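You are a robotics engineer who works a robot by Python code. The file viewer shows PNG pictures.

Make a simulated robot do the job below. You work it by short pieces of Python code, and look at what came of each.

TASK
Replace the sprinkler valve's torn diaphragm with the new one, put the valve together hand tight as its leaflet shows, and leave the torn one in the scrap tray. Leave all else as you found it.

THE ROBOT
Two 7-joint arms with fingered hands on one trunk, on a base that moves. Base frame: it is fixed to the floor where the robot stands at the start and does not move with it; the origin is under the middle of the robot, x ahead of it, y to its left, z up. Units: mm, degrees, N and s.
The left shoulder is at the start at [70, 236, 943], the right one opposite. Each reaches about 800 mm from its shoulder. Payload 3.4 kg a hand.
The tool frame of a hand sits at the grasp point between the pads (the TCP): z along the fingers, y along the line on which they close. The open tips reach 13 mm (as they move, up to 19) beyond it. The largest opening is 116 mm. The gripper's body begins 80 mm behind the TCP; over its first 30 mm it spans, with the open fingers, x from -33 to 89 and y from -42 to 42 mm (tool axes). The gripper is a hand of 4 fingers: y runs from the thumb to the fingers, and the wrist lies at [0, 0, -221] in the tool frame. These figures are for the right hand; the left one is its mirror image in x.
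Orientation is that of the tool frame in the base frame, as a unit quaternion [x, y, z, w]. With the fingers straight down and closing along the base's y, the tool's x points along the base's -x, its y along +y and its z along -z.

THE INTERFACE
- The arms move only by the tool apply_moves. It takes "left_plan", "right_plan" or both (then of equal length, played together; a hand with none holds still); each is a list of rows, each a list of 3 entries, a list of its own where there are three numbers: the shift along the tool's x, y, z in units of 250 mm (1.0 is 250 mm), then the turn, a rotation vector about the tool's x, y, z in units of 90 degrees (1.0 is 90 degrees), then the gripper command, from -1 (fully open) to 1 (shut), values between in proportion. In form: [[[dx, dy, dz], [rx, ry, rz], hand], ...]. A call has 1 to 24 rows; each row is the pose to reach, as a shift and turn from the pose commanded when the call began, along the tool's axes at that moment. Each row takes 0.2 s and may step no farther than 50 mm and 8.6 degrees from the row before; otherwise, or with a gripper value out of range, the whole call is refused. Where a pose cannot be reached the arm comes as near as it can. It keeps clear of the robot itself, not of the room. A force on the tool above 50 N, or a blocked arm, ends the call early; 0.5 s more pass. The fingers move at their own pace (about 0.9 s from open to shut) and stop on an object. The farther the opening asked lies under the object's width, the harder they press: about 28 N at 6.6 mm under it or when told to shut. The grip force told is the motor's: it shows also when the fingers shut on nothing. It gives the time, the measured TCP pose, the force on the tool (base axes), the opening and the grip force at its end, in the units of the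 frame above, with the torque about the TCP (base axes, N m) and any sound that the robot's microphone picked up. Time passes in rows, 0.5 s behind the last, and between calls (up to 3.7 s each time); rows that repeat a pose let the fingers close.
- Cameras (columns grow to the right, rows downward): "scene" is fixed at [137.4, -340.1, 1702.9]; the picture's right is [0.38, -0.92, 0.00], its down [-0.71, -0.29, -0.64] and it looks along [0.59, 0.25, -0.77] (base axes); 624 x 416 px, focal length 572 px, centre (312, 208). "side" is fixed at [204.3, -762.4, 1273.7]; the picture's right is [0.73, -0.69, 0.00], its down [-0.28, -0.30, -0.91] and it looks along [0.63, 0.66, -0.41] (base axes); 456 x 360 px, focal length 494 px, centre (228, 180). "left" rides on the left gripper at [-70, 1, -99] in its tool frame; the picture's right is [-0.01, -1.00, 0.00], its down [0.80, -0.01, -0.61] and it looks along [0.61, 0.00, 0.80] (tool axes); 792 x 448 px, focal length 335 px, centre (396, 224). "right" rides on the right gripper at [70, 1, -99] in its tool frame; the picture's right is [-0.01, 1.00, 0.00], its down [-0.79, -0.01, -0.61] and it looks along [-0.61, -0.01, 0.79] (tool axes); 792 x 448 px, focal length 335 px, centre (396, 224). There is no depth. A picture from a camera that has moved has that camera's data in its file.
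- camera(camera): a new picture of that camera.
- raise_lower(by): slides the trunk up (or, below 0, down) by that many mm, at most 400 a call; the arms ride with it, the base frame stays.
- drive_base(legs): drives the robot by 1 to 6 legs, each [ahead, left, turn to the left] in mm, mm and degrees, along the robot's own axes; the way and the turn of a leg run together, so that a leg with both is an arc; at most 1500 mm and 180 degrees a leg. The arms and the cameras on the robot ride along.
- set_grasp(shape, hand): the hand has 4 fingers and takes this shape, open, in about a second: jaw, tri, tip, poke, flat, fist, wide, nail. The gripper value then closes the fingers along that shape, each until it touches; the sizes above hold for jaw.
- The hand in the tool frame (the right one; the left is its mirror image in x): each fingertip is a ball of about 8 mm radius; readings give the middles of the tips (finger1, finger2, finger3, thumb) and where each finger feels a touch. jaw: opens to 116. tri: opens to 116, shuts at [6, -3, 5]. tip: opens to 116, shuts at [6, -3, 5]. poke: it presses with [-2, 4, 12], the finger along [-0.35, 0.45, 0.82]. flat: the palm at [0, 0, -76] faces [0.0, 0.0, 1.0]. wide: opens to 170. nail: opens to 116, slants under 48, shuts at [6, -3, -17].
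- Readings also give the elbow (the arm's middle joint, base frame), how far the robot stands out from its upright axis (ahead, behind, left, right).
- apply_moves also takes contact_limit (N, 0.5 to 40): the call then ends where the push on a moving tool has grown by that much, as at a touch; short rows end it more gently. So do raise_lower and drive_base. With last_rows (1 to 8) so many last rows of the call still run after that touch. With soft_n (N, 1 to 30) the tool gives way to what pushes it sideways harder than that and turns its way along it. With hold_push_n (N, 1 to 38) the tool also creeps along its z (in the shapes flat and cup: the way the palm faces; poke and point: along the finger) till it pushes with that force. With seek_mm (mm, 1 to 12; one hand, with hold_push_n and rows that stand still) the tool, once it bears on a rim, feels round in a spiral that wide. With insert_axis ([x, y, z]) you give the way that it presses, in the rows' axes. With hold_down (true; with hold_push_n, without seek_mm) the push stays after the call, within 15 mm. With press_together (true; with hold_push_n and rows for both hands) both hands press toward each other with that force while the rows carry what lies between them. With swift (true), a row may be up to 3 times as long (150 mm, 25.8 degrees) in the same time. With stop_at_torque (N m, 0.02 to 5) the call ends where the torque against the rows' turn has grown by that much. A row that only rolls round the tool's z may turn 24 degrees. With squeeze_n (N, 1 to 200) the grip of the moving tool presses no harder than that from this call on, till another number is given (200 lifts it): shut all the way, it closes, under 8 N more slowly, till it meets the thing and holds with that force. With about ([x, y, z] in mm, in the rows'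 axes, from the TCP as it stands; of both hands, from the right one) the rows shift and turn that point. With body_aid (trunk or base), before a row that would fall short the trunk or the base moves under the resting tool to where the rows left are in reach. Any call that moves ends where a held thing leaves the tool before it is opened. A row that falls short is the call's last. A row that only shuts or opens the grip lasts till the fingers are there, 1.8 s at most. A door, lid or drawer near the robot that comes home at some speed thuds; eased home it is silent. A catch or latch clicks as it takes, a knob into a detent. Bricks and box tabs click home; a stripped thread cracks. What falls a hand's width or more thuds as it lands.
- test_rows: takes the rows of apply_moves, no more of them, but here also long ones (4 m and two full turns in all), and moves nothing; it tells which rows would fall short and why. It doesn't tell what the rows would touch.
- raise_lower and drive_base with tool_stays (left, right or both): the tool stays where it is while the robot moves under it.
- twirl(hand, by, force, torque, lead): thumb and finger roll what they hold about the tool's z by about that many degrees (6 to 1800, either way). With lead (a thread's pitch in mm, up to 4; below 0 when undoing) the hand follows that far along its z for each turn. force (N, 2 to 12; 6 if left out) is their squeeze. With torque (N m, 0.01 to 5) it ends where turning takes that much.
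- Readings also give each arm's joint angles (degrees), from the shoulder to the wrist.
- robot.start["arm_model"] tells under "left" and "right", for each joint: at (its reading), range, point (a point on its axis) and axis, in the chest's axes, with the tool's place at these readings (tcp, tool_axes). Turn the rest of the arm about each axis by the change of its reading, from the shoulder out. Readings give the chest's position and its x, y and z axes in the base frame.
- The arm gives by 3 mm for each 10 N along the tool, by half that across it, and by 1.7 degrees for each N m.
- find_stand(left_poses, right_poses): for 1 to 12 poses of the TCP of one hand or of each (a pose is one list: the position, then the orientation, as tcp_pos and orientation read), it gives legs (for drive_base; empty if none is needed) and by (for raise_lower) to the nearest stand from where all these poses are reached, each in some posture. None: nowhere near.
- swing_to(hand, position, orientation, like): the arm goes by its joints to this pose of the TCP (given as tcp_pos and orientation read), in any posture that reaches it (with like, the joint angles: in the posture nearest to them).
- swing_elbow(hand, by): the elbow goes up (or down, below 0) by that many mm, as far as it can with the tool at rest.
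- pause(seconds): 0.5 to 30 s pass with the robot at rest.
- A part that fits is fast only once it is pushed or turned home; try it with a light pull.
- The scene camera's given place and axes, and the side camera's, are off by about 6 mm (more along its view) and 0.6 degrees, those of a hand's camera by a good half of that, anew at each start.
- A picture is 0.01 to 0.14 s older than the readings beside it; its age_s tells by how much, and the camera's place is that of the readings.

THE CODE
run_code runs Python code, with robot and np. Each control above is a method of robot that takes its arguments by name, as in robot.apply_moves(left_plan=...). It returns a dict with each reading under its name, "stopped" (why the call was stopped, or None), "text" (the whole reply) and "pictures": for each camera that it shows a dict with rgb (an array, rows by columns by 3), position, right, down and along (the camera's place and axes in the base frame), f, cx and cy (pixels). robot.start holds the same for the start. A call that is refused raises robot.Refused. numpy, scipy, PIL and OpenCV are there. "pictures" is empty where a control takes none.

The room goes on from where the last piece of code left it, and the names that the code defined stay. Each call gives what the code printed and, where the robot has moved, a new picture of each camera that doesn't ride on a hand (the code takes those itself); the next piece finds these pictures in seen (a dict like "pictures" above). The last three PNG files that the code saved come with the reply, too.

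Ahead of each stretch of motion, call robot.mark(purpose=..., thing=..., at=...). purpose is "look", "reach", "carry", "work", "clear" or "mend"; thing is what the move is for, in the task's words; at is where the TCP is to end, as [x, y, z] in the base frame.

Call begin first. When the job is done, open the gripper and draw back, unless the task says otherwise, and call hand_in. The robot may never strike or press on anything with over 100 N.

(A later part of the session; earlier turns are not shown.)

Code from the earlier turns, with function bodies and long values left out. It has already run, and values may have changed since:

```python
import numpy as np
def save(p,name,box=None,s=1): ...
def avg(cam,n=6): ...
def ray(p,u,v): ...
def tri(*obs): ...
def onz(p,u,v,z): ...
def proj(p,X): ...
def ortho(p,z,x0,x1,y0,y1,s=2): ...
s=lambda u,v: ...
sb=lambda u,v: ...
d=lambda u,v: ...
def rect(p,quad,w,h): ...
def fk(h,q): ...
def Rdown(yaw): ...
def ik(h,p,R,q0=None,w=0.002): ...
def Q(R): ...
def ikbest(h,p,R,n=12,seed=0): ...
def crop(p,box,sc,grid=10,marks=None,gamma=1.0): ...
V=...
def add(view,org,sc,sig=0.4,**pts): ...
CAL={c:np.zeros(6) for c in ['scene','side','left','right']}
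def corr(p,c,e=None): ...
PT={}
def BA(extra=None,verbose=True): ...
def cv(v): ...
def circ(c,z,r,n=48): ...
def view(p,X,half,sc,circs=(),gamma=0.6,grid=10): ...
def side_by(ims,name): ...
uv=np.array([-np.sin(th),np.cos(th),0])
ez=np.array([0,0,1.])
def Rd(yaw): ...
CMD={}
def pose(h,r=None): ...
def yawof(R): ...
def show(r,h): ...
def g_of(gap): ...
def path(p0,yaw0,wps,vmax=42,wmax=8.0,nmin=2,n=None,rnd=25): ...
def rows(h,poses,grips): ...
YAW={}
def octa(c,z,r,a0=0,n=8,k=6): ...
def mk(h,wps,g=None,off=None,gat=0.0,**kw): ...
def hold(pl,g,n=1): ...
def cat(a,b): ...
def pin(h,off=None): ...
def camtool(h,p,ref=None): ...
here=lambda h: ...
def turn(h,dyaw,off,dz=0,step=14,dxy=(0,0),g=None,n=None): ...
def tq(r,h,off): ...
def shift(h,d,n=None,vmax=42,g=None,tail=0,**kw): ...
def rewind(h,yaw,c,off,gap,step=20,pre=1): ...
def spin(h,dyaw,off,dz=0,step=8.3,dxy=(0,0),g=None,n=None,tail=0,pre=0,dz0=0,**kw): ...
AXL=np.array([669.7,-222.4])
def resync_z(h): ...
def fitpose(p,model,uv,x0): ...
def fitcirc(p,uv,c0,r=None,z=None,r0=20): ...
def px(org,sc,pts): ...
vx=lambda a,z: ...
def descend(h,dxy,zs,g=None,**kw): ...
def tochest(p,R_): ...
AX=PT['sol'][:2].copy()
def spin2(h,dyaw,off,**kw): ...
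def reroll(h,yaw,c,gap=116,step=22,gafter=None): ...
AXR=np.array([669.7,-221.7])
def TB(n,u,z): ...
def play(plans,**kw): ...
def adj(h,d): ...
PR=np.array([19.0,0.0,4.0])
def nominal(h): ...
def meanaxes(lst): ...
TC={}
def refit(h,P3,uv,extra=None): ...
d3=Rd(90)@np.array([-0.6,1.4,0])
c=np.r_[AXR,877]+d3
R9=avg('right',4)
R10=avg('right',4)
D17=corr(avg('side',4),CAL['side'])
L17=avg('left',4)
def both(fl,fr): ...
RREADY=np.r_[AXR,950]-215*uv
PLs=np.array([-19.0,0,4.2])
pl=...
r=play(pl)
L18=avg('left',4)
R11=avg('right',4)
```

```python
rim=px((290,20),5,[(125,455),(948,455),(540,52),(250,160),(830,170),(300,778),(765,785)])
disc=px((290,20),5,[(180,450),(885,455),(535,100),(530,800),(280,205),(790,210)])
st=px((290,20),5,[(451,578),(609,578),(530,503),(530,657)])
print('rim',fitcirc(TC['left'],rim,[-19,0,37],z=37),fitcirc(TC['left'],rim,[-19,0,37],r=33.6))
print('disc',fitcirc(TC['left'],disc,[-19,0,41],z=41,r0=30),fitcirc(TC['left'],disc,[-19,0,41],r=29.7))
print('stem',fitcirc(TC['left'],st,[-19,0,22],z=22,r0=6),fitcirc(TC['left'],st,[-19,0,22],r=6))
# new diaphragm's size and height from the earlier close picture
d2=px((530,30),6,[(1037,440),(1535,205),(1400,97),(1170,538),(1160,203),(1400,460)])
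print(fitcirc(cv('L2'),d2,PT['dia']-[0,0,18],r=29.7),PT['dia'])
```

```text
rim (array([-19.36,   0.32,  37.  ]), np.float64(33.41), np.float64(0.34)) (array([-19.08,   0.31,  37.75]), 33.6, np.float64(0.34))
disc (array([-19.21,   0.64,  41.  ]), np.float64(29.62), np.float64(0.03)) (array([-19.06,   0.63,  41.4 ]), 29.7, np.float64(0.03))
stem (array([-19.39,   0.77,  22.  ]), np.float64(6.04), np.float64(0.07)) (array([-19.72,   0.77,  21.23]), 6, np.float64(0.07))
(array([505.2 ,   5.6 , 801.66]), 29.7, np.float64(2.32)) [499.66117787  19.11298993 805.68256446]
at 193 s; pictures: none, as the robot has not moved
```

```python
c=np.r_[AXL,876]+Rd(90)@np.array([-0.3,0.6,0])
pl=hold(mk('left',[(c,90)],off=PLs,vmax=10),1,2)
r=play({'left':pl},squeeze_n=12);show(r,'left')
DIA_SEAT=CMD['left'][0].copy()
L19=avg('left',4);a=crop(L19,(290,20,510,250),3.5,10,gamma=.6)
TORNP=TB(490,40,801.5)
robot.mark(purpose="carry",thing="the torn diaphragm out of the valve",at=list(TORNP-Rd(90)@PLs))
r=descend('left',(0,0),[-1,-3,-6,-10,-15,-21,-27,-31,-33],contact_limit=5)
DIA_HOVER=CMD['left'][0].copy()
L20=avg('left',4);side_by([a,crop(L20,(290,20,510,250),3.5,10,gamma=.6)],'a.png')
R12=avg('right',4);crop(R12,(280,110,500,400),4,10,gamma=.6).save('b.png')
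```

```text
read-cmd left [1.1 1.5 1.3]
left t 196.2 stop: None 
  p [ 665.8 -238.9  881.5] yaw 90.1 z [ 0.001 -0.002 -1.   ] F [-0.6, 0.0, -0.7] T [0.0, -0.02, 0.01] gap 5.2 grip 11.9 
  tips [[-19.0, 12.7, 4.0], [19.0, 5.1, 3.8], [19.8, -5.7, 4.1], [-17.9, -10.0, 4.1]] 
  q [99.6, -8.3, -110.5, 68.1, -72.5, 73.4, 72.5] trunk 1146.3
  | left_mean force: [0.41, -0.12, 0.34]
  | left_touch: [[-17.4, 7.1, 4.3], -, -, [-17.6, -4.8, 4.5]]
  | left joints allow a turn about the tool's z of: [240.0, -110.0]
  read-cmd left [1.1 2.1 1.3]
left t 198.5 stop: None 
  p [ 665.8 -238.3  914.5] yaw 90.1 z [ 0.001 -0.002 -1.   ] F [-0.5, -0.1, -0.5] T [0.0, 0.02, -0.01] gap 4.0 grip 5.7 
  tips [[-19.0, 12.7, 4.0], [19.0, 5.1, 3.8], [18.6, -8.1, 4.2], [-18.2, -11.1, 5.6]] 
  q [102.9, -7.3, -108.0, 69.1, -70.8, 76.5, 72.5] trunk 1146.3
  | left_touch: [[-17.5, 6.6, 4.2], -, -, [-18.4, -5.3, 5.2]]
  | left joints allow a turn about the tool's z of: [240.0, -110.0]
at 198 s; pictures: scene, side, a.png, b.png
```

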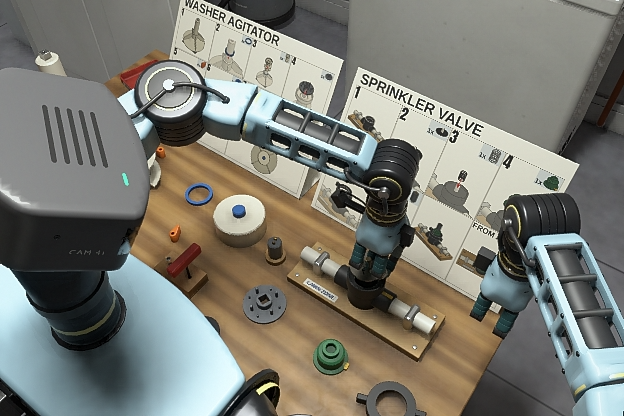

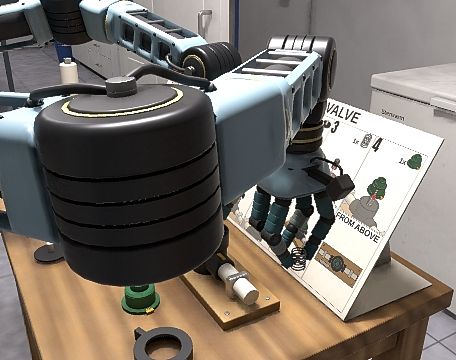

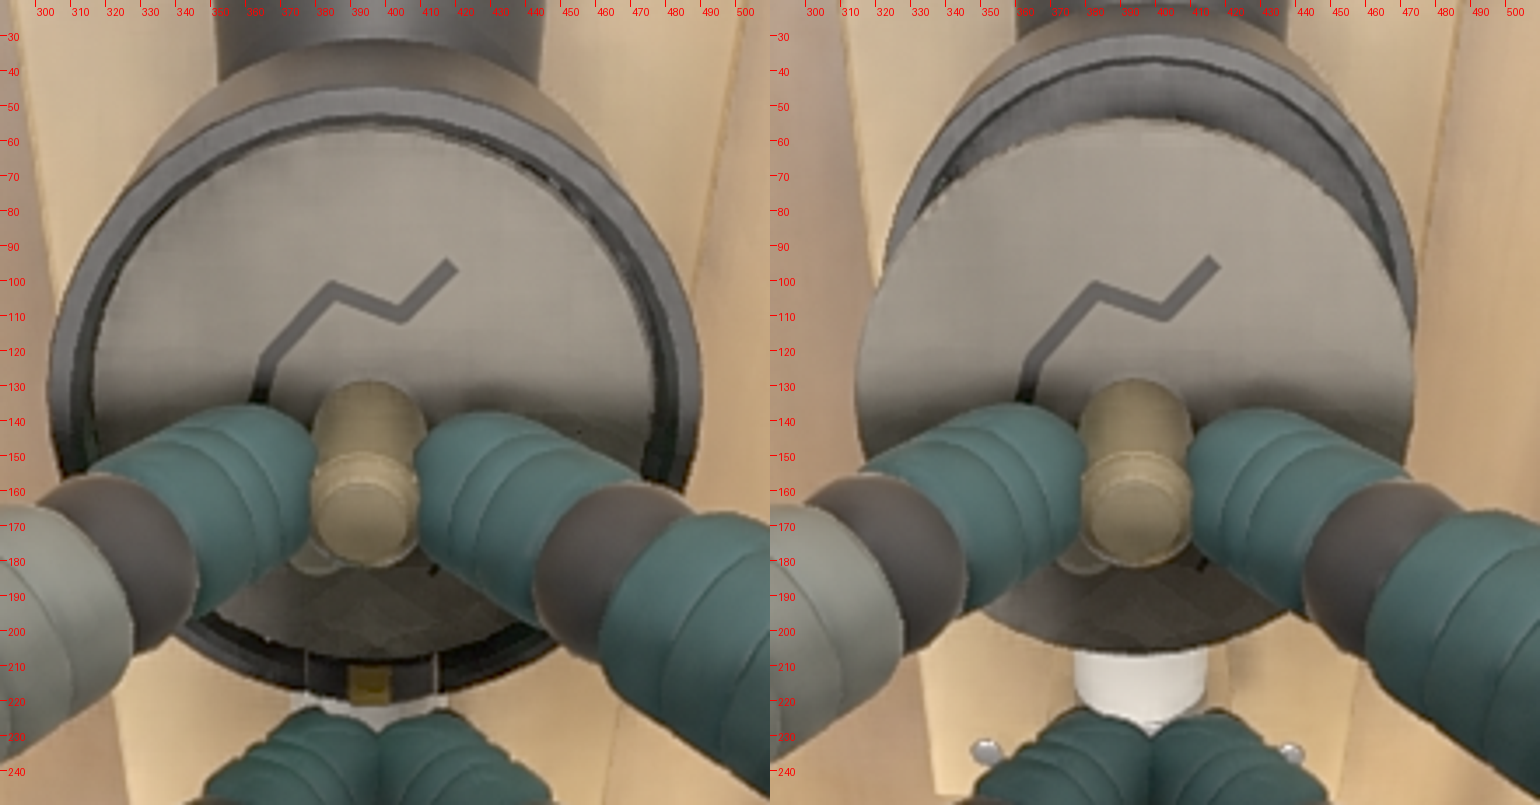

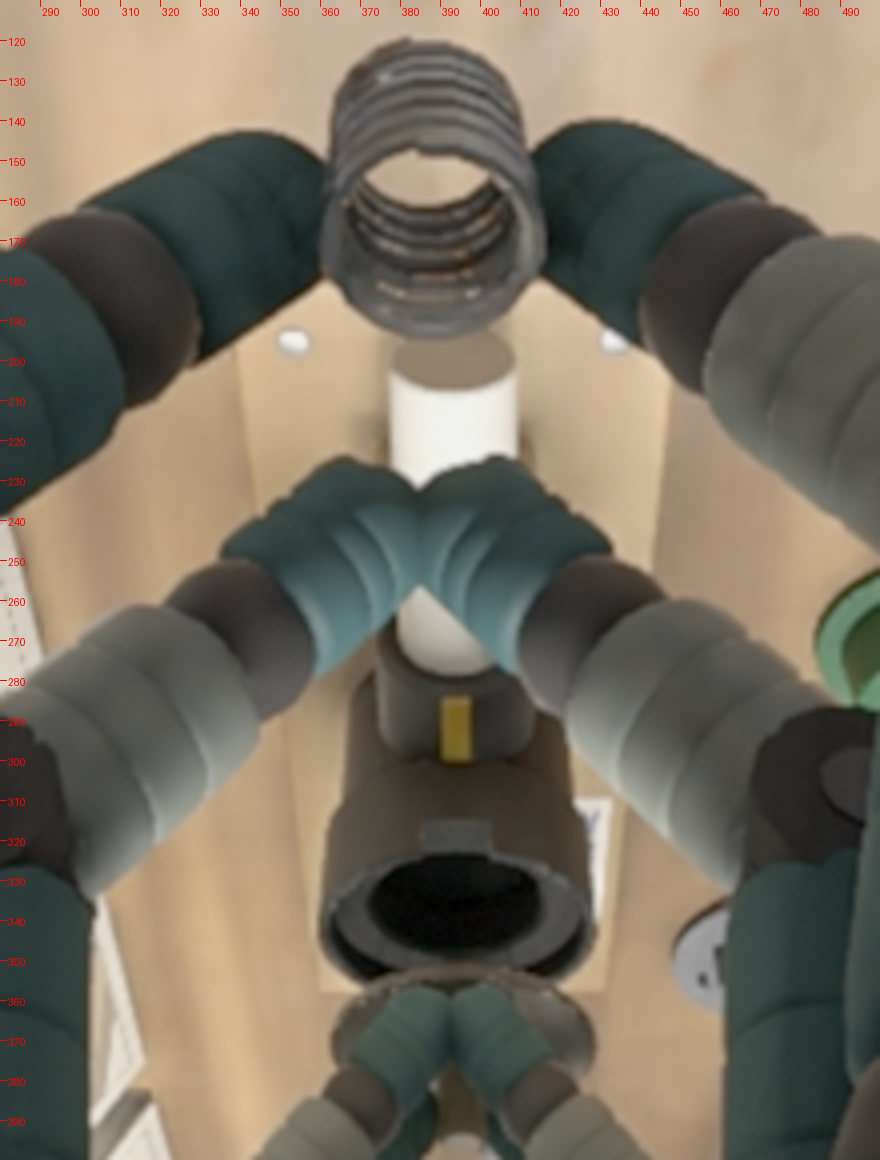

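```python
pl=mk('left',[(np.r_[TORNP[:2],905],90),(np.r_[TORNP[:2],811],90)],off=PLs,vmax=34,rnd=55)
print(robot.test_rows(left_plan=rows('left',*pl[:2]))['text'])
r=play({'left':pl});show(r,'left')
r=descend('left',(0,0),[3,5.5,7.5,8.7,9.7,10.7,11.7,12.7,13.7,14.7],contact_limit=1.8)
L21=avg('left',4);V['L21']=(L21,'left');save(L21,'a.png',s=1.8)
```

```text
every row is in reach
left fingertips at the last pose, as now bent (base frame): [[473.0, -73.0, 811.0], [472.0, -111.0, 811.0], [484.0, -114.0, 811.0], [496.0, -79.0, 810.0]]
  read-cmd left [ 1.   2.2 -2.1]
left t 201.2 stop: None 
  p [482.2 -92.6 813.1] yaw 90.1 z [ 0.001 -0.002 -1.   ] F [0.0, -0.5, -1.4] T [-0.02, 0.01, -0.01] gap 5.2 grip 5.6 
  tips [[-19.0, 12.7, 4.0], [19.0, 5.1, 3.8], [19.1, -5.6, 3.9], [-17.8, -9.7, 3.7]] 
  q [109.2, 2.0, -122.8, 126.6, -92.9, 53.2, 120.4] trunk 1142.6
  | left_touch: [[-17.9, 7.4, 4.4], -, -, [-18.5, -4.3, 4.2]]
  | left joints allow a turn about the tool's z of: [290.0, -50.0]
  cmd now [481.2 -94.8 807.6  90. ]
left t 203.0 stop: stopped in row 6 (left hand): the force on the tool changed by as much as was asked; the commanded pose now lies on the row's line, as far along as the tool got 
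  p [482.1 -94.  807.6] yaw 90.1 z [ 0.001 -0.002 -1.   ] F [0.8, 0.0, 0.4] T [-0.01, 0.03, -0.01] gap 5.9 grip 5.5 
  tips [[-19.0, 12.7, 4.0], [19.0, 5.1, 3.8], [19.1, -7.2, 3.5], [-18.6, -12.1, 3.7]] 
  q [108.2, 1.2, -123.6, 125.9, -94.0, 52.8, 120.9] trunk 1142.5
  | left_touch: [[-18.1, 7.5, 4.6], -, -, [-18.3, -4.2, 3.7]]
  | left joints allow a turn about the tool's z of: [290.0, -50.0]
  | stopped in row 6 (left hand): the force on the tool changed by as much as was asked; the commanded pose now lies on the row's line, as far along as the tool got
at 203 s; pictures: scene, side, a.png
```

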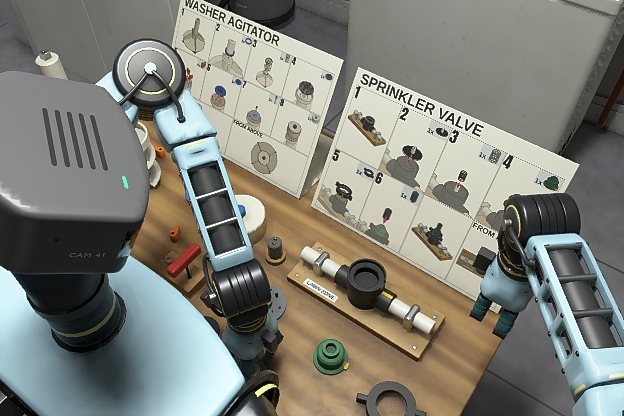

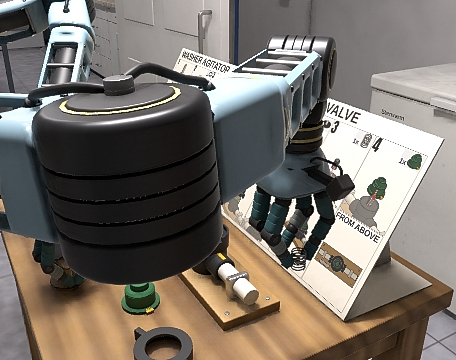

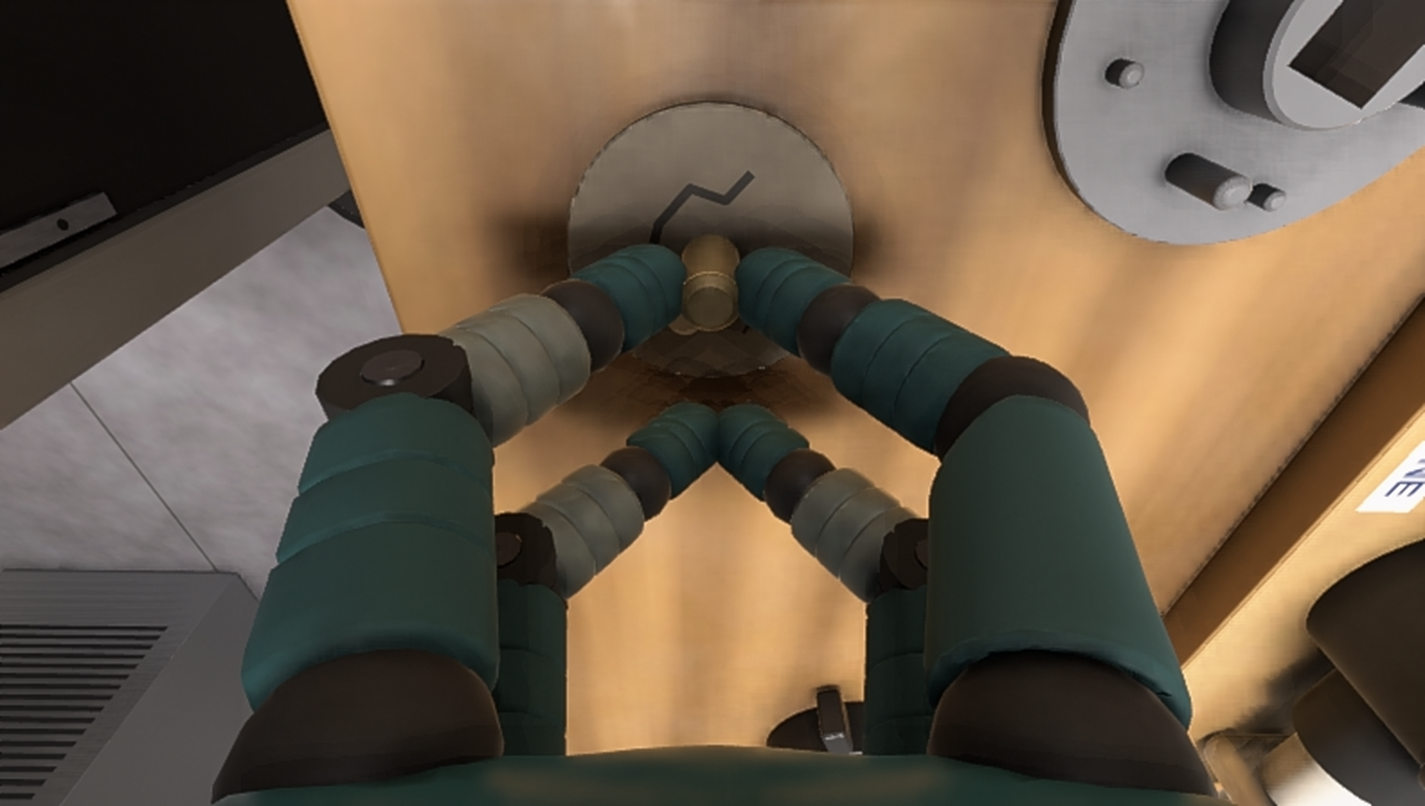

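```python
TORN_CMD=CMD['left'][0].copy()
NEWP=np.array([498.9,17.7])
robot.mark(purpose="reach",thing="the new diaphragm",at=list(np.r_[NEWP,802]-Rd(90)@PLs))
g=g_of(34);c0=TORN_CMD+Rd(90)@PLs
pl=cat(([CMD['left']],[g],[90]),mk('left',[(c0+ez*32,90),(np.r_[NEWP,835],90),(np.r_[NEWP,822],90)],off=PLs,g=g,rnd=14,vmax=26))
r=play({'left':pl});show(r,'left')
L22=avg('left',4);crop(L22,(290,20,510,400),3.5,10,gamma=.6).save('a.png')
```

```text
read-cmd left [ 0.6  0.1 -1.2]
left t 206.9 stop: None 
  p [ 4.95e+02 -7.00e-01  8.25e+02] yaw 90.1 z [ 0.001 -0.002 -1.   ] F [-0.3, 0.1, 0.5] T [0.02, 0.01, 0.01] gap 35.4 grip 0.2 
  tips [[-19.2, 25.0, 3.3], [19.5, 23.4, 4.2], [19.2, -25.3, 3.6], [-18.1, -24.8, 2.9]] 
  q [115.6, 19.4, -132.2, 143.6, -102.1, 51.3, 119.6] trunk 1142.8
  | left joints allow a turn about the tool's z of: [300.0, -60.0]
at 207 s; pictures: scene, side, a.png
```

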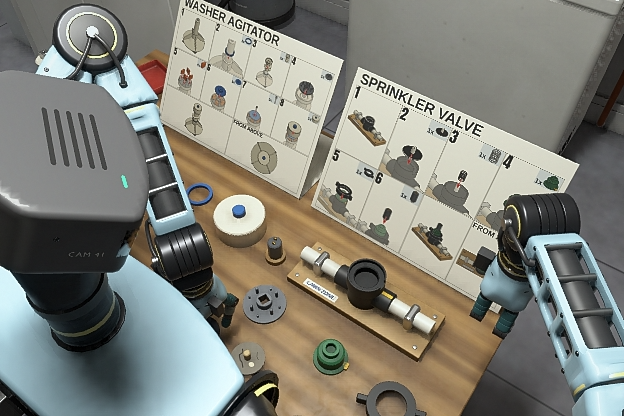

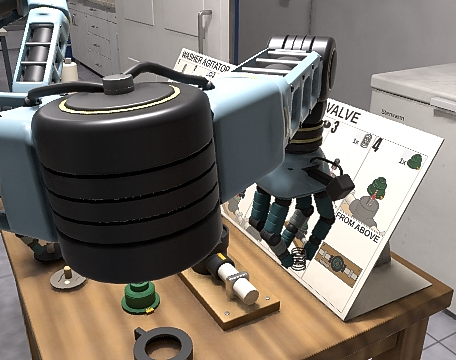

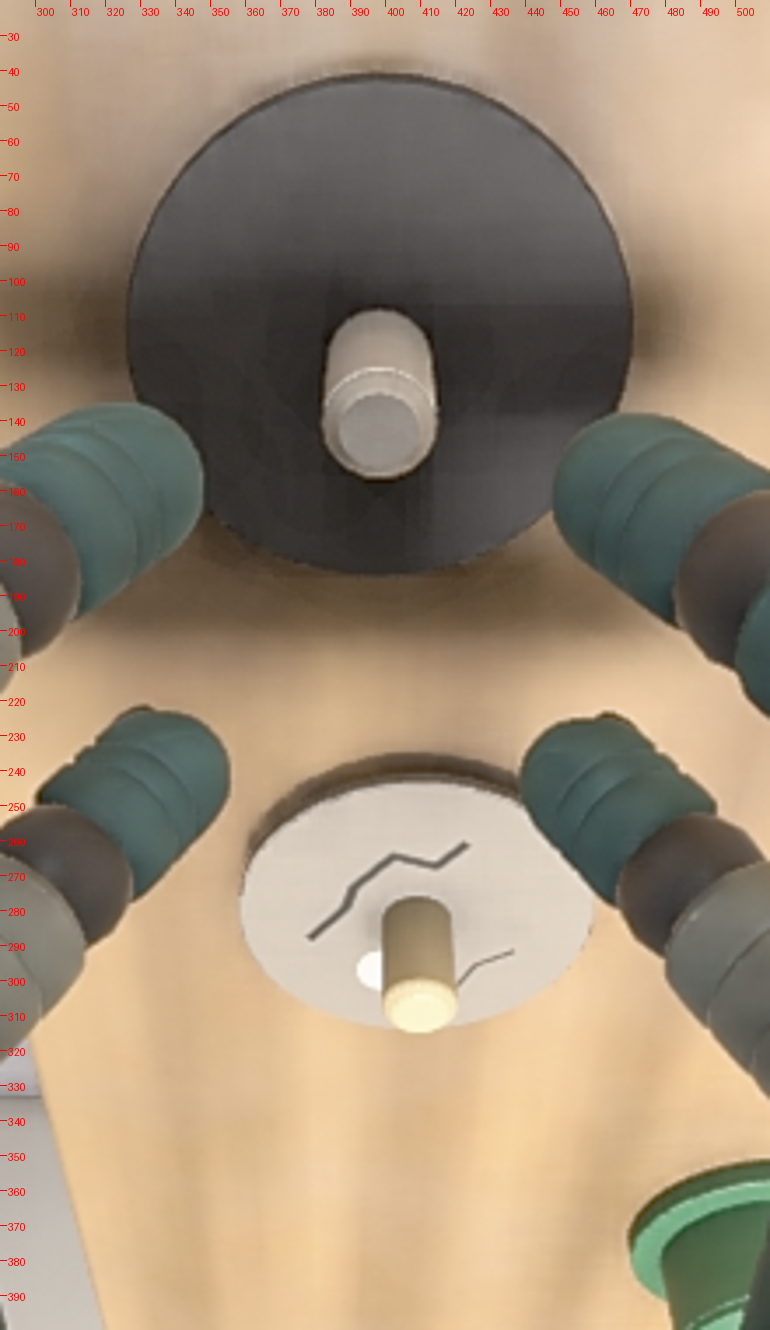

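```python
disc=px((290,20),3.5,[(127,325),(633,330),(380,76),(380,575),(200,160),(560,163)])
st=px((290,20),3.5,[(321,420),(439,420),(380,368),(380,480)])
cd,_,e=fitcirc(TC['left'],disc,[-19,0,39],r=29.7);print('disc',cd,e,'stem',fitcirc(TC['left'],st,[-19,0,20],r=6),fitcirc(TC['left'],st,[-19,0,20],z=cd[2]-20,r0=6))
# with the torn one the disc top was 41.4-22 = 19.4 mm beyond the TCP at the pinch
dt=np.array([cd[0]+19.0,cd[1]-0.3,cd[2]-19.4]);print(dt)
tgt=CMD['left'][0]+Rd(90)@dt
pl=hold(mk('left',[(tgt,90)],vmax=10),1,2)
print(robot.test_rows(left_plan=rows('left',*pl[:2]))['text'])
r=play({'left':pl},squeeze_n=12);show(r,'left')
L23=avg('left',4);crop(L23,(290,20,510,250),4,10,gamma=.6).save('a.png')
```

```text
disc [-18.57  -0.16  38.07] 0.5 stem (array([-21.09,  -0.15,  13.44]), 6, np.float64(0.01)) (array([-19.05,  -0.2 ,  18.07]), np.float64(6.25), np.float64(0.01))
[ 0.43 -0.46 18.67]
every row is in reach
left fingertips at the last pose, as now bent (base frame): [[475.0, 24.0, 803.0], [467.0, -13.0, 803.0], [515.0, -25.0, 803.0], [523.0, 11.0, 803.0]]
  read-cmd left [-1.5 -0.2 -0.9]
left t 210.4 stop: None 
  p [493.3  -1.5 806.6] yaw 90.1 z [ 0.001 -0.002 -1.   ] F [0.4, -0.2, -0.3] T [-0.03, 0.01, 0.0] gap 7.2 grip 12.0 
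  tips [[-18.6, 10.2, 4.7], [18.4, 0.4, 1.2], [18.9, -9.7, 1.3], [-19.1, -11.6, 4.4]] 
  q [112.2, 17.6, -134.1, 141.5, -106.6, 50.8, 121.8] trunk 1142.8
  | left_mean force: [-0.14, 0.18, 0.07]
  | left_touch: [[-19.9, 5.3, 5.4], -, -, [-18.7, -6.9, 3.6]]
  | left joints allow a turn about the tool's z of: [220.0, -60.0]
at 210 s; pictures: scene, side, a.png
```

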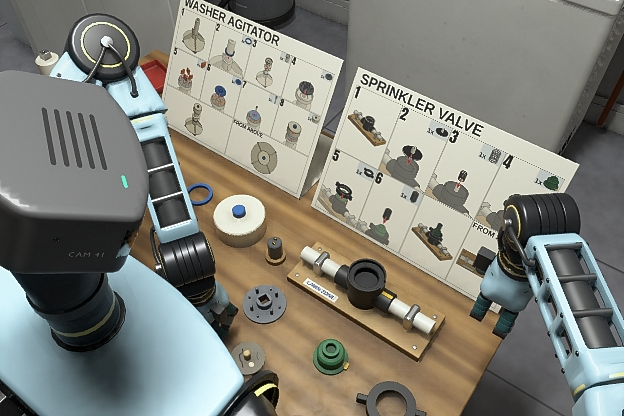

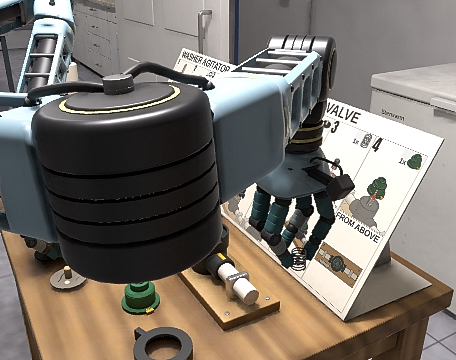

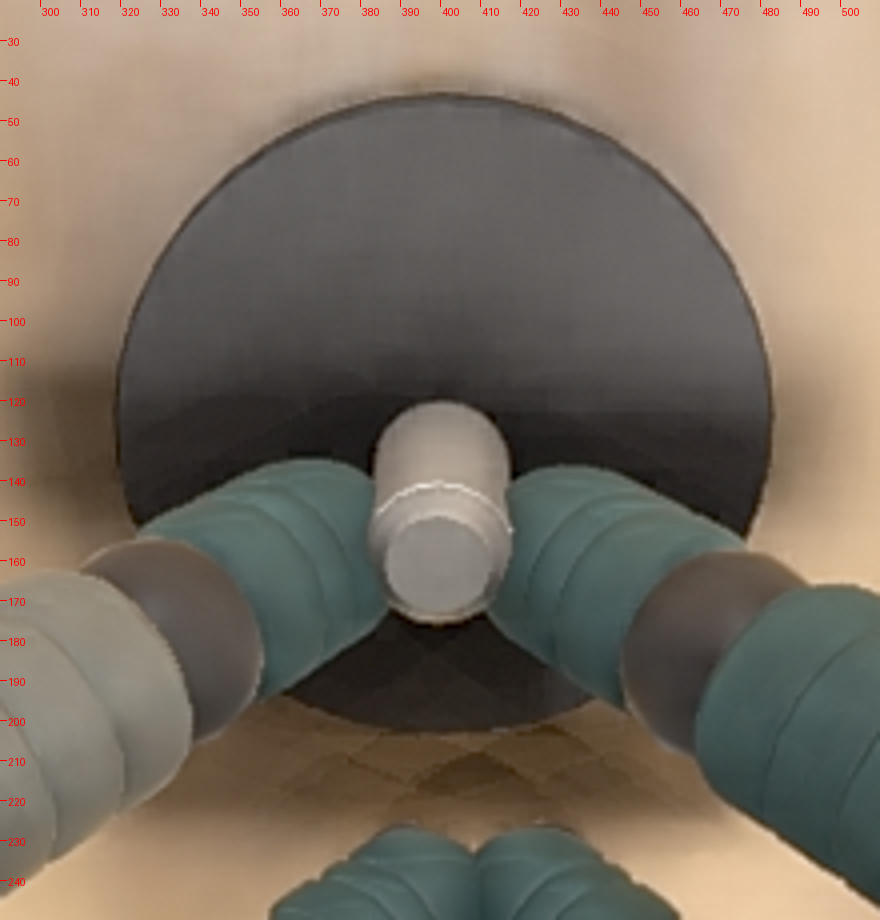

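```python
def edgepts(p,c,z,r,angs,cam,w=4,gamma=1,sign=0):
    """subpixel edge near a projected circle"""
    from scipy.ndimage import map_coordinates,gaussian_filter
    I=gaussian_filter(np.asarray(p['rgb'],float),(0.6,0.6,0));out=[]
    for a in np.radians(angs):
        X=lambda rr:proj(cam,np.array([c[0]+rr*np.cos(a),c[1]+rr*np.sin(a),z]))
        u0=X(r);t=proj(cam,np.array([c[0]+r*np.cos(a+.01),c[1]+r*np.sin(a+.01),z]))-u0;nrm=np.array([t[1],-t[0]]);nrm/=np.linalg.norm(nrm)
        if nrm@(X(r+1)-u0)<0:nrm=-nrm
        ts=np.arange(-w,w+.01,.1);P_=u0+ts[:,None]*nrm
        v=np.stack([map_coordinates(I[...,k],[P_[:,1]-.5,P_[:,0]-.5],order=3,mode='nearest') for k in range(3)],1)
        g=np.gradient(v,axis=0);s_=np.linalg.norm(g,axis=1) if sign==0 else sign*g.sum(1)
        out.append(P_[np.argmax(s_)])
    return np.array(out)
disc=px((290,20),4,[(116,420),(773,425),(445,97),(440,732),(200,210),(690,213),(310,702),(575,708)])
st=px((290,20),4,[(370,545),(513,545),(442,485),(440,626)])
print('new now',fitcirc(TC['left'],disc,[-19,0,20],r=29.7),fitcirc(TC['left'],st,[-19,0,0],r=6))
disc0=px((290,20),3.5,[(94,390),(655,395),(375,127),(375,658),(165,215),(585,218)])
st0=px((290,20),3.5,[(310,503),(420,503),(366,452),(365,568)])
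print('torn at pinch',fitcirc(TC['left'],disc0,[-19,0,20],r=29.7),fitcirc(TC['left'],st0,[-19,0,0],r=6))
side_by([crop(L19,(360,110,440,200),9,10,gamma=.7),crop(L23,(360,110,440,200),9,10,gamma=.7)],'a.png')
```

```text
new now (array([-21.12,  -1.09,  18.64]), 29.7, np.float64(0.4)) (array([-21.32,  -0.68,  -0.99]), 6, np.float64(0.23))
torn at pinch (array([-17.81,   0.42,  19.66]), 29.7, np.float64(0.09)) (array([-15.2 ,   1.25,   5.94]), 6, np.float64(0.49))
at 210 s; pictures: a.png
```

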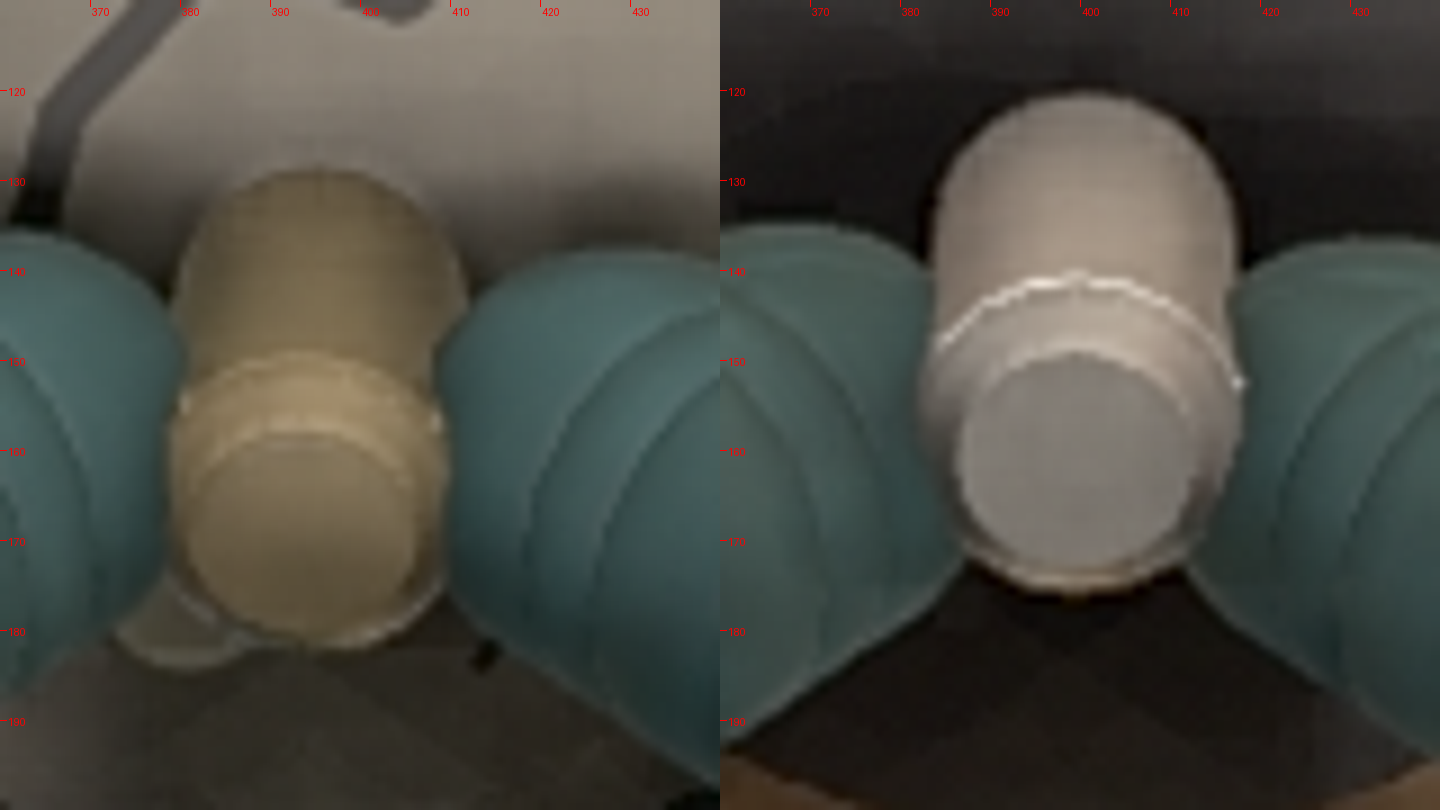

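```python
OFFD=np.array([-21.1,-1.0,4.2])
robot.mark(purpose="carry",thing="the new diaphragm into the valve body",at=list(np.r_[AXL,876]-Rd(90)@OFFD))
c0=CMD['left'][0]+Rd(90)@OFFD
AXL2=AXL+ (Rd(90)@np.array([-0.2,0.3,0]))[:2]
pl=mk('left',[(c0+ez*95,90),(np.r_[AXL2,915],90),(np.r_[AXL2,898],90)],off=OFFD,vmax=30,rnd=45)
print(len(pl[0]),np.array([p+R_@OFFD for p,R_ in pl[0]]).round())
r=play({'left':pl});show(r,'left')
L24=avg('left',4);crop(L24,(290,10,510,250),5,10,gamma=.6).save('a.png')
R13=avg('right',4);crop(R13,(280,110,500,400),4,10,gamma=.6).save('b.png')
```

```text
15 [[ 501.   19.  816.]
 [ 501.   19.  839.]
 [ 501.   18.  867.]
 [ 509.    7.  891.]
 [ 525.  -15.  901.]
 [ 541.  -39.  902.]
 [ 557.  -62.  904.]
 [ 574.  -85.  906.]
 [ 590. -109.  907.]
 [ 606. -132.  909.]
 [ 623. -155.  910.]
 [ 639. -179.  912.]
 [ 655. -202.  913.]
 [ 668. -220.  910.]
 [ 669. -222.  898.]]
  read-cmd left [-167.6  240.3  -61.9]
left t 211.4 stop: None 
  p [495.9  -2.1 840.3] yaw 90.1 z [ 0.001 -0.002 -1.   ] F [0.0, 0.7, -0.4] T [0.0, 0.03, -0.02] gap 7.2 grip 11.7 
  tips [[-18.6, 10.2, 4.7], [18.4, 0.4, 1.2], [18.9, -9.7, 1.3], [-19.1, -11.6, 4.4]] 
  q [118.3, 20.6, -130.0, 144.3, -97.5, 51.8, 117.2] trunk 1144.5
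  | left_touch: [[-19.9, 4.3, 4.7], -, -, [-19.4, -5.9, 3.9]]
  | left hand out of reach, approached as far as the arm can: row 3 (row 3: joint 4 at its end (1 is at the shoulder); short by 30.0 mm and 0.0 degrees)
  | left joints allow a turn about the tool's z of: [290.0, -60.0]
at 211 s; pictures: scene, side, a.png, b.png
```

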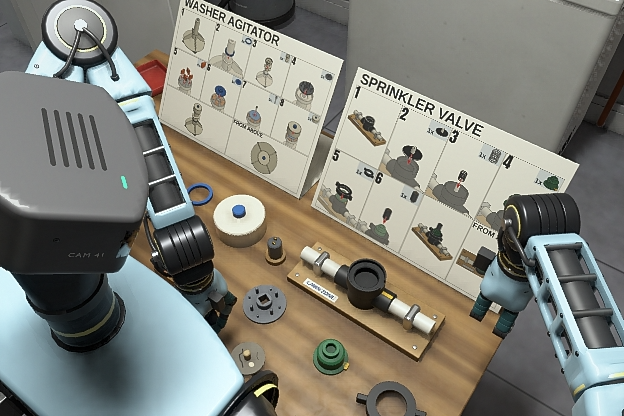

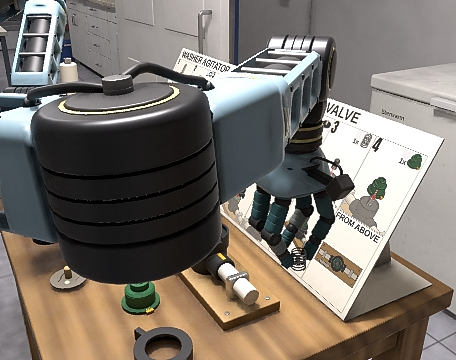

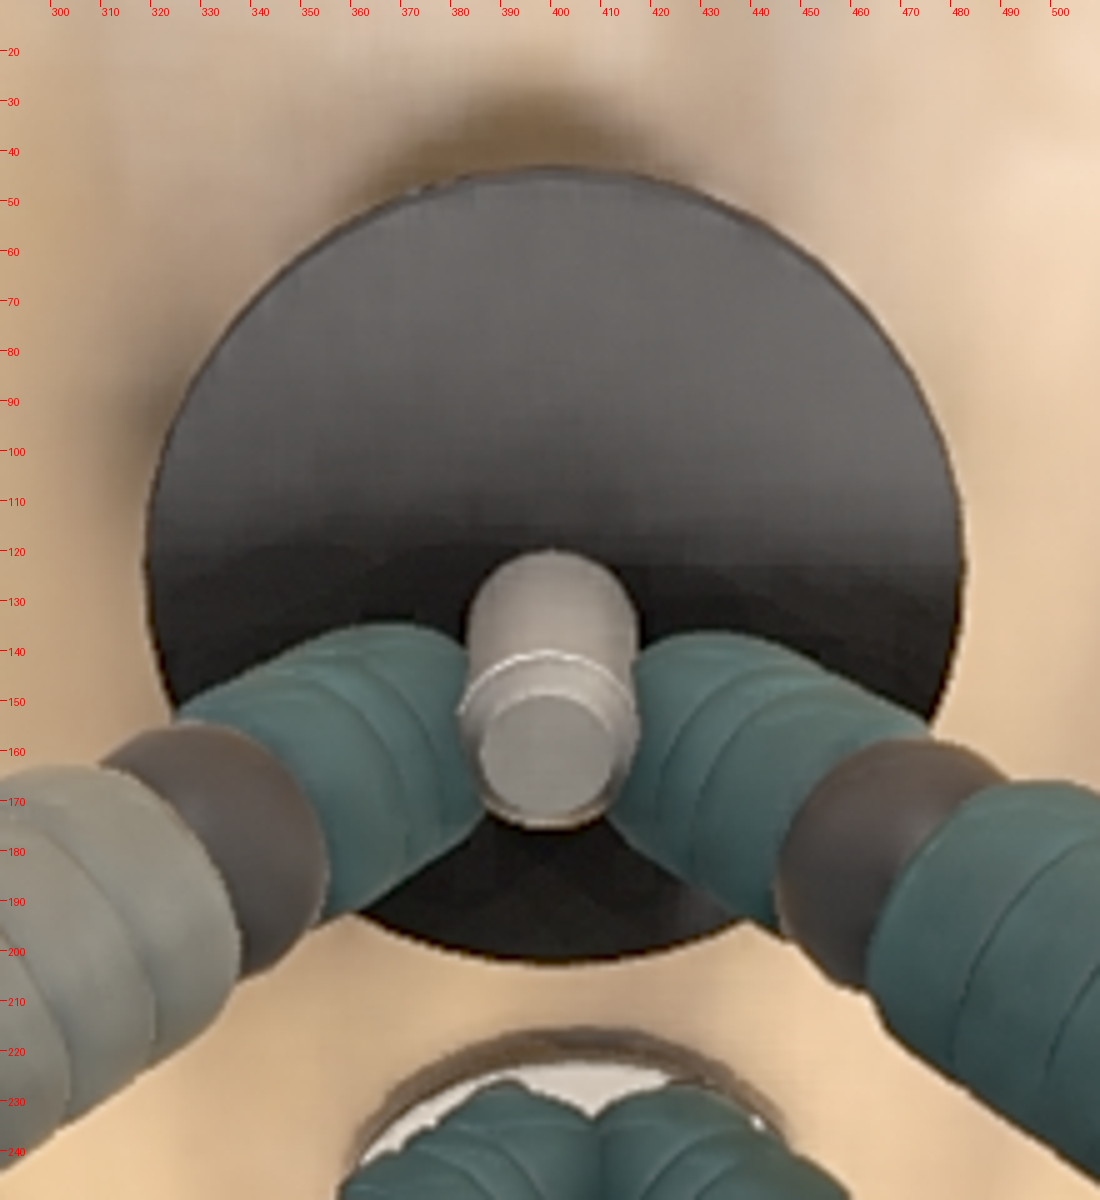

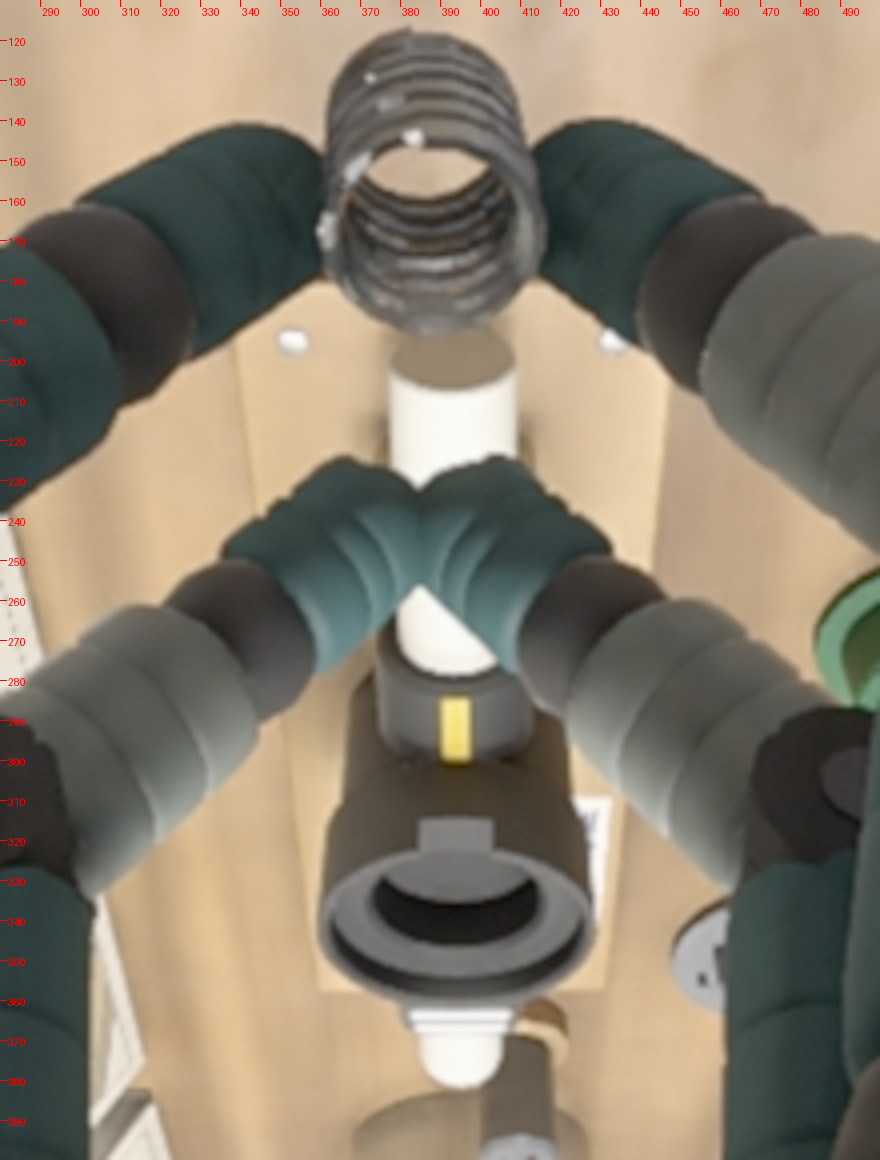

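```python
CMD['left']=(np.array([495.3,-2.4,840.8]),Rd(90));YAW['left']=90
c0=CMD['left'][0]+Rd(90)@OFFD
mid=np.r_[c0[:2]+0.42*(AXL2-c0[:2]),912]
pl=mk('left',[(mid,90),(np.r_[AXL2,915],90),(np.r_[AXL2,898],90)],off=OFFD,vmax=30,rnd=45)
t=robot.test_rows(left_plan=rows('left',*pl[:2]))['text'];print(t)
assert t.startswith('every row')
r=play({'left':pl});show(r,'left')
L24=avg('left',4);crop(L24,(290,10,510,250),5,10,gamma=.6).save('a.png')
R13=avg('right',4);crop(R13,(340,290,450,410),8,10,gamma=.6).save('b.png')
```

```text
every row is in reach
left fingertips at the last pose, as now bent (base frame): [[659.0, -222.0, 897.0], [659.0, -261.0, 901.0], [669.0, -264.0, 900.0], [679.0, -227.0, 898.0]]
  read-cmd left [ 0.4  0.2 -0.5]
left t 214.9 stop: None 
  p [ 663.9 -242.2  901.7] yaw 90.1 z [ 0.001 -0.002 -1.   ] F [-0.1, 0.1, -1.1] T [0.0, 0.03, 0.03] gap 6.4 grip 5.5 
  tips [[-19.4, 11.4, 3.9], [18.5, 2.1, 2.3], [18.7, -11.6, 3.4], [-18.3, -11.1, 4.1]] 
  q [104.3, -9.4, -111.9, 67.8, -67.0, 73.7, 71.5] trunk 1142.5
  | left_touch: [[-20.1, 5.2, 5.2], -, -, [-21.0, -5.6, 4.6]]
  | left joints allow a turn about the tool's z of: [240.0, -110.0]
at 215 s; pictures: scene, side, a.png, b.png
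```

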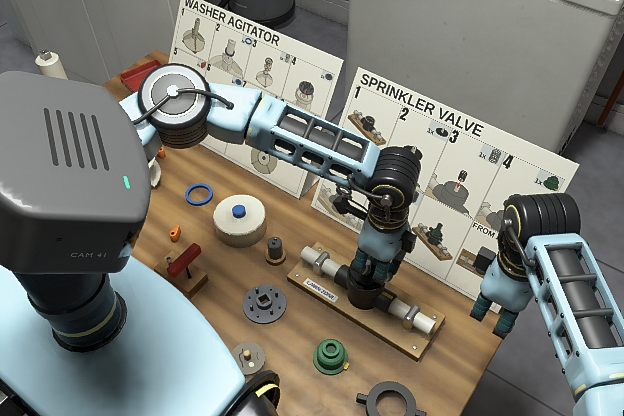

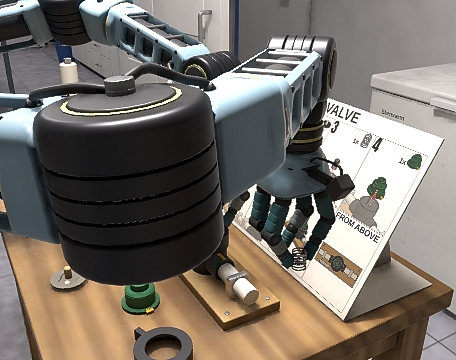

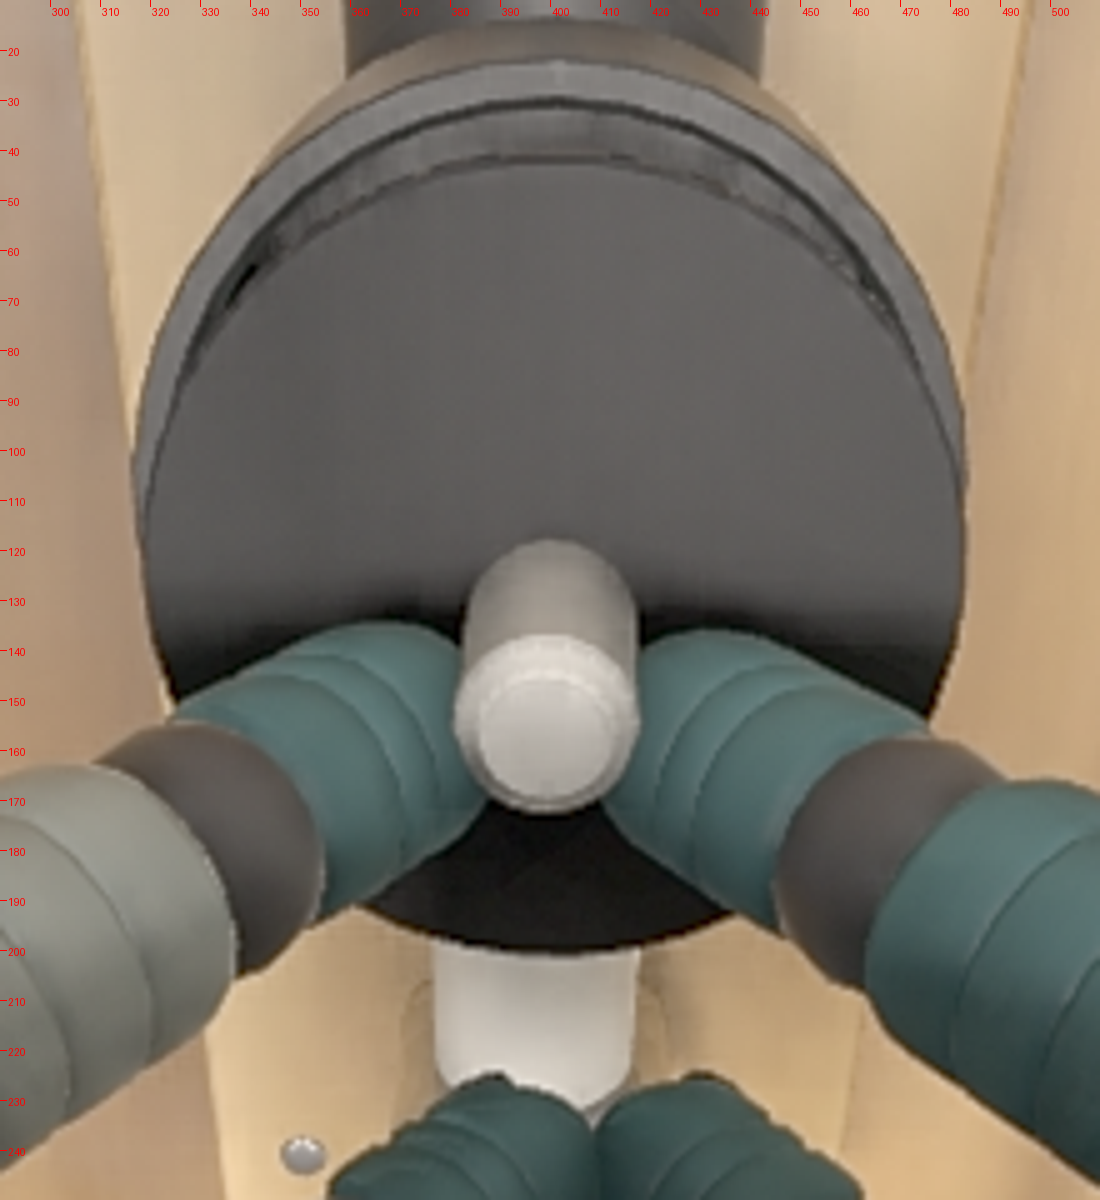

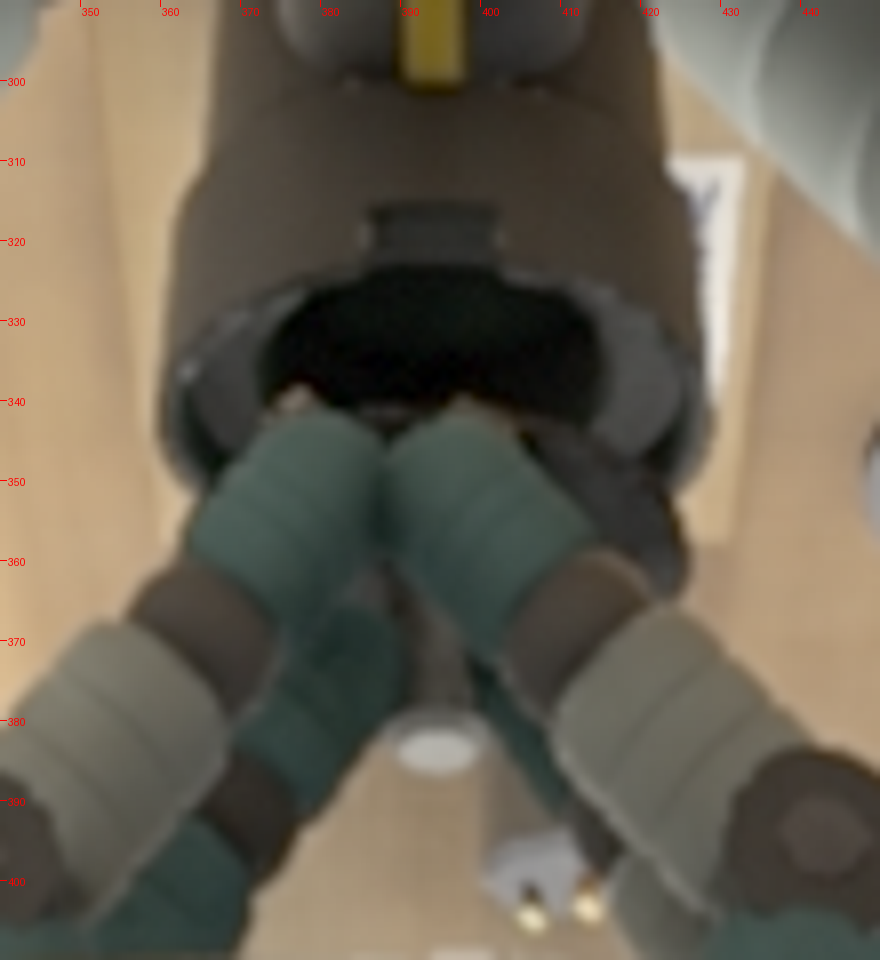

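```python
disc=px((290,10),5,[(143,560),(965,560),(555,163),(555,955),(370,912),(730,917),(175,700),(932,715)])
rim=px((290,10),5,[(131,460),(968,475),(555,60),(250,185),(860,185)])
cd,_,e=fitcirc(TC['left'],disc,[-21,0,19],r=29.7);print('disc',cd,e)
cr,rr,e=fitcirc(TC['left'],rim,[-21,0,37],r=33.5);print('rim',cr,e,fitcirc(TC['left'],rim,[-21,0,37],z=37.3))
```

```text
disc [-21.84  -1.08  19.1 ] 0.26
rim [-21.92  -0.75  35.05] 0.27 (array([-21.11,  -0.78,  37.3 ]), np.float64(34.06), np.float64(0.27))
at 215 s; pictures: none, as the robot has not moved
```

```python
d3=Rd(90)@np.array([0.3,0.3,0])
r=descend('left',d3[:2],[4,8,11.5,14,16,17.5,19,20,21,22,23],contact_limit=2)
L25=avg('left',4);crop(L25,(290,10,510,250),5,10,gamma=.6).save('a.png')
R13=avg('right',4);crop(R13,(340,290,450,410),8,10,gamma=.6).save('b.png')
```

```text
cmd now [ 663.2 -242.6  882.3   90. ]
left t 217.8 stop: stopped in row 11 (left hand): the force on the tool changed by as much as was asked; the commanded pose now lies on the row's line, as far along as the tool got 
  p [ 664.6 -243.2  882.3] yaw 90.1 z [ 0.001 -0.002 -1.   ] F [-0.2, -1.3, 1.0] T [0.02, 0.01, -0.02] gap 7.0 grip 6.9 
  tips [[-19.4, 11.4, 3.9], [18.9, 0.9, 1.8], [19.7, -12.0, 1.5], [-18.3, -11.1, 4.1]] 
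  q [102.2, -10.1, -113.4, 67.1, -68.2, 71.9, 71.7] trunk 1142.5
  | left_touch: [[-20.4, 5.7, 5.5], -, -, [-20.4, -5.5, 3.8]]
  | left joints allow a turn about the tool's z of: [240.0, -110.0]
  | stopped in row 11 (left hand): the force on the tool changed by as much as was asked; the commanded pose now lies on the row's line, as far along as the tool got
at 218 s; pictures: scene, side, a.png, b.png
```

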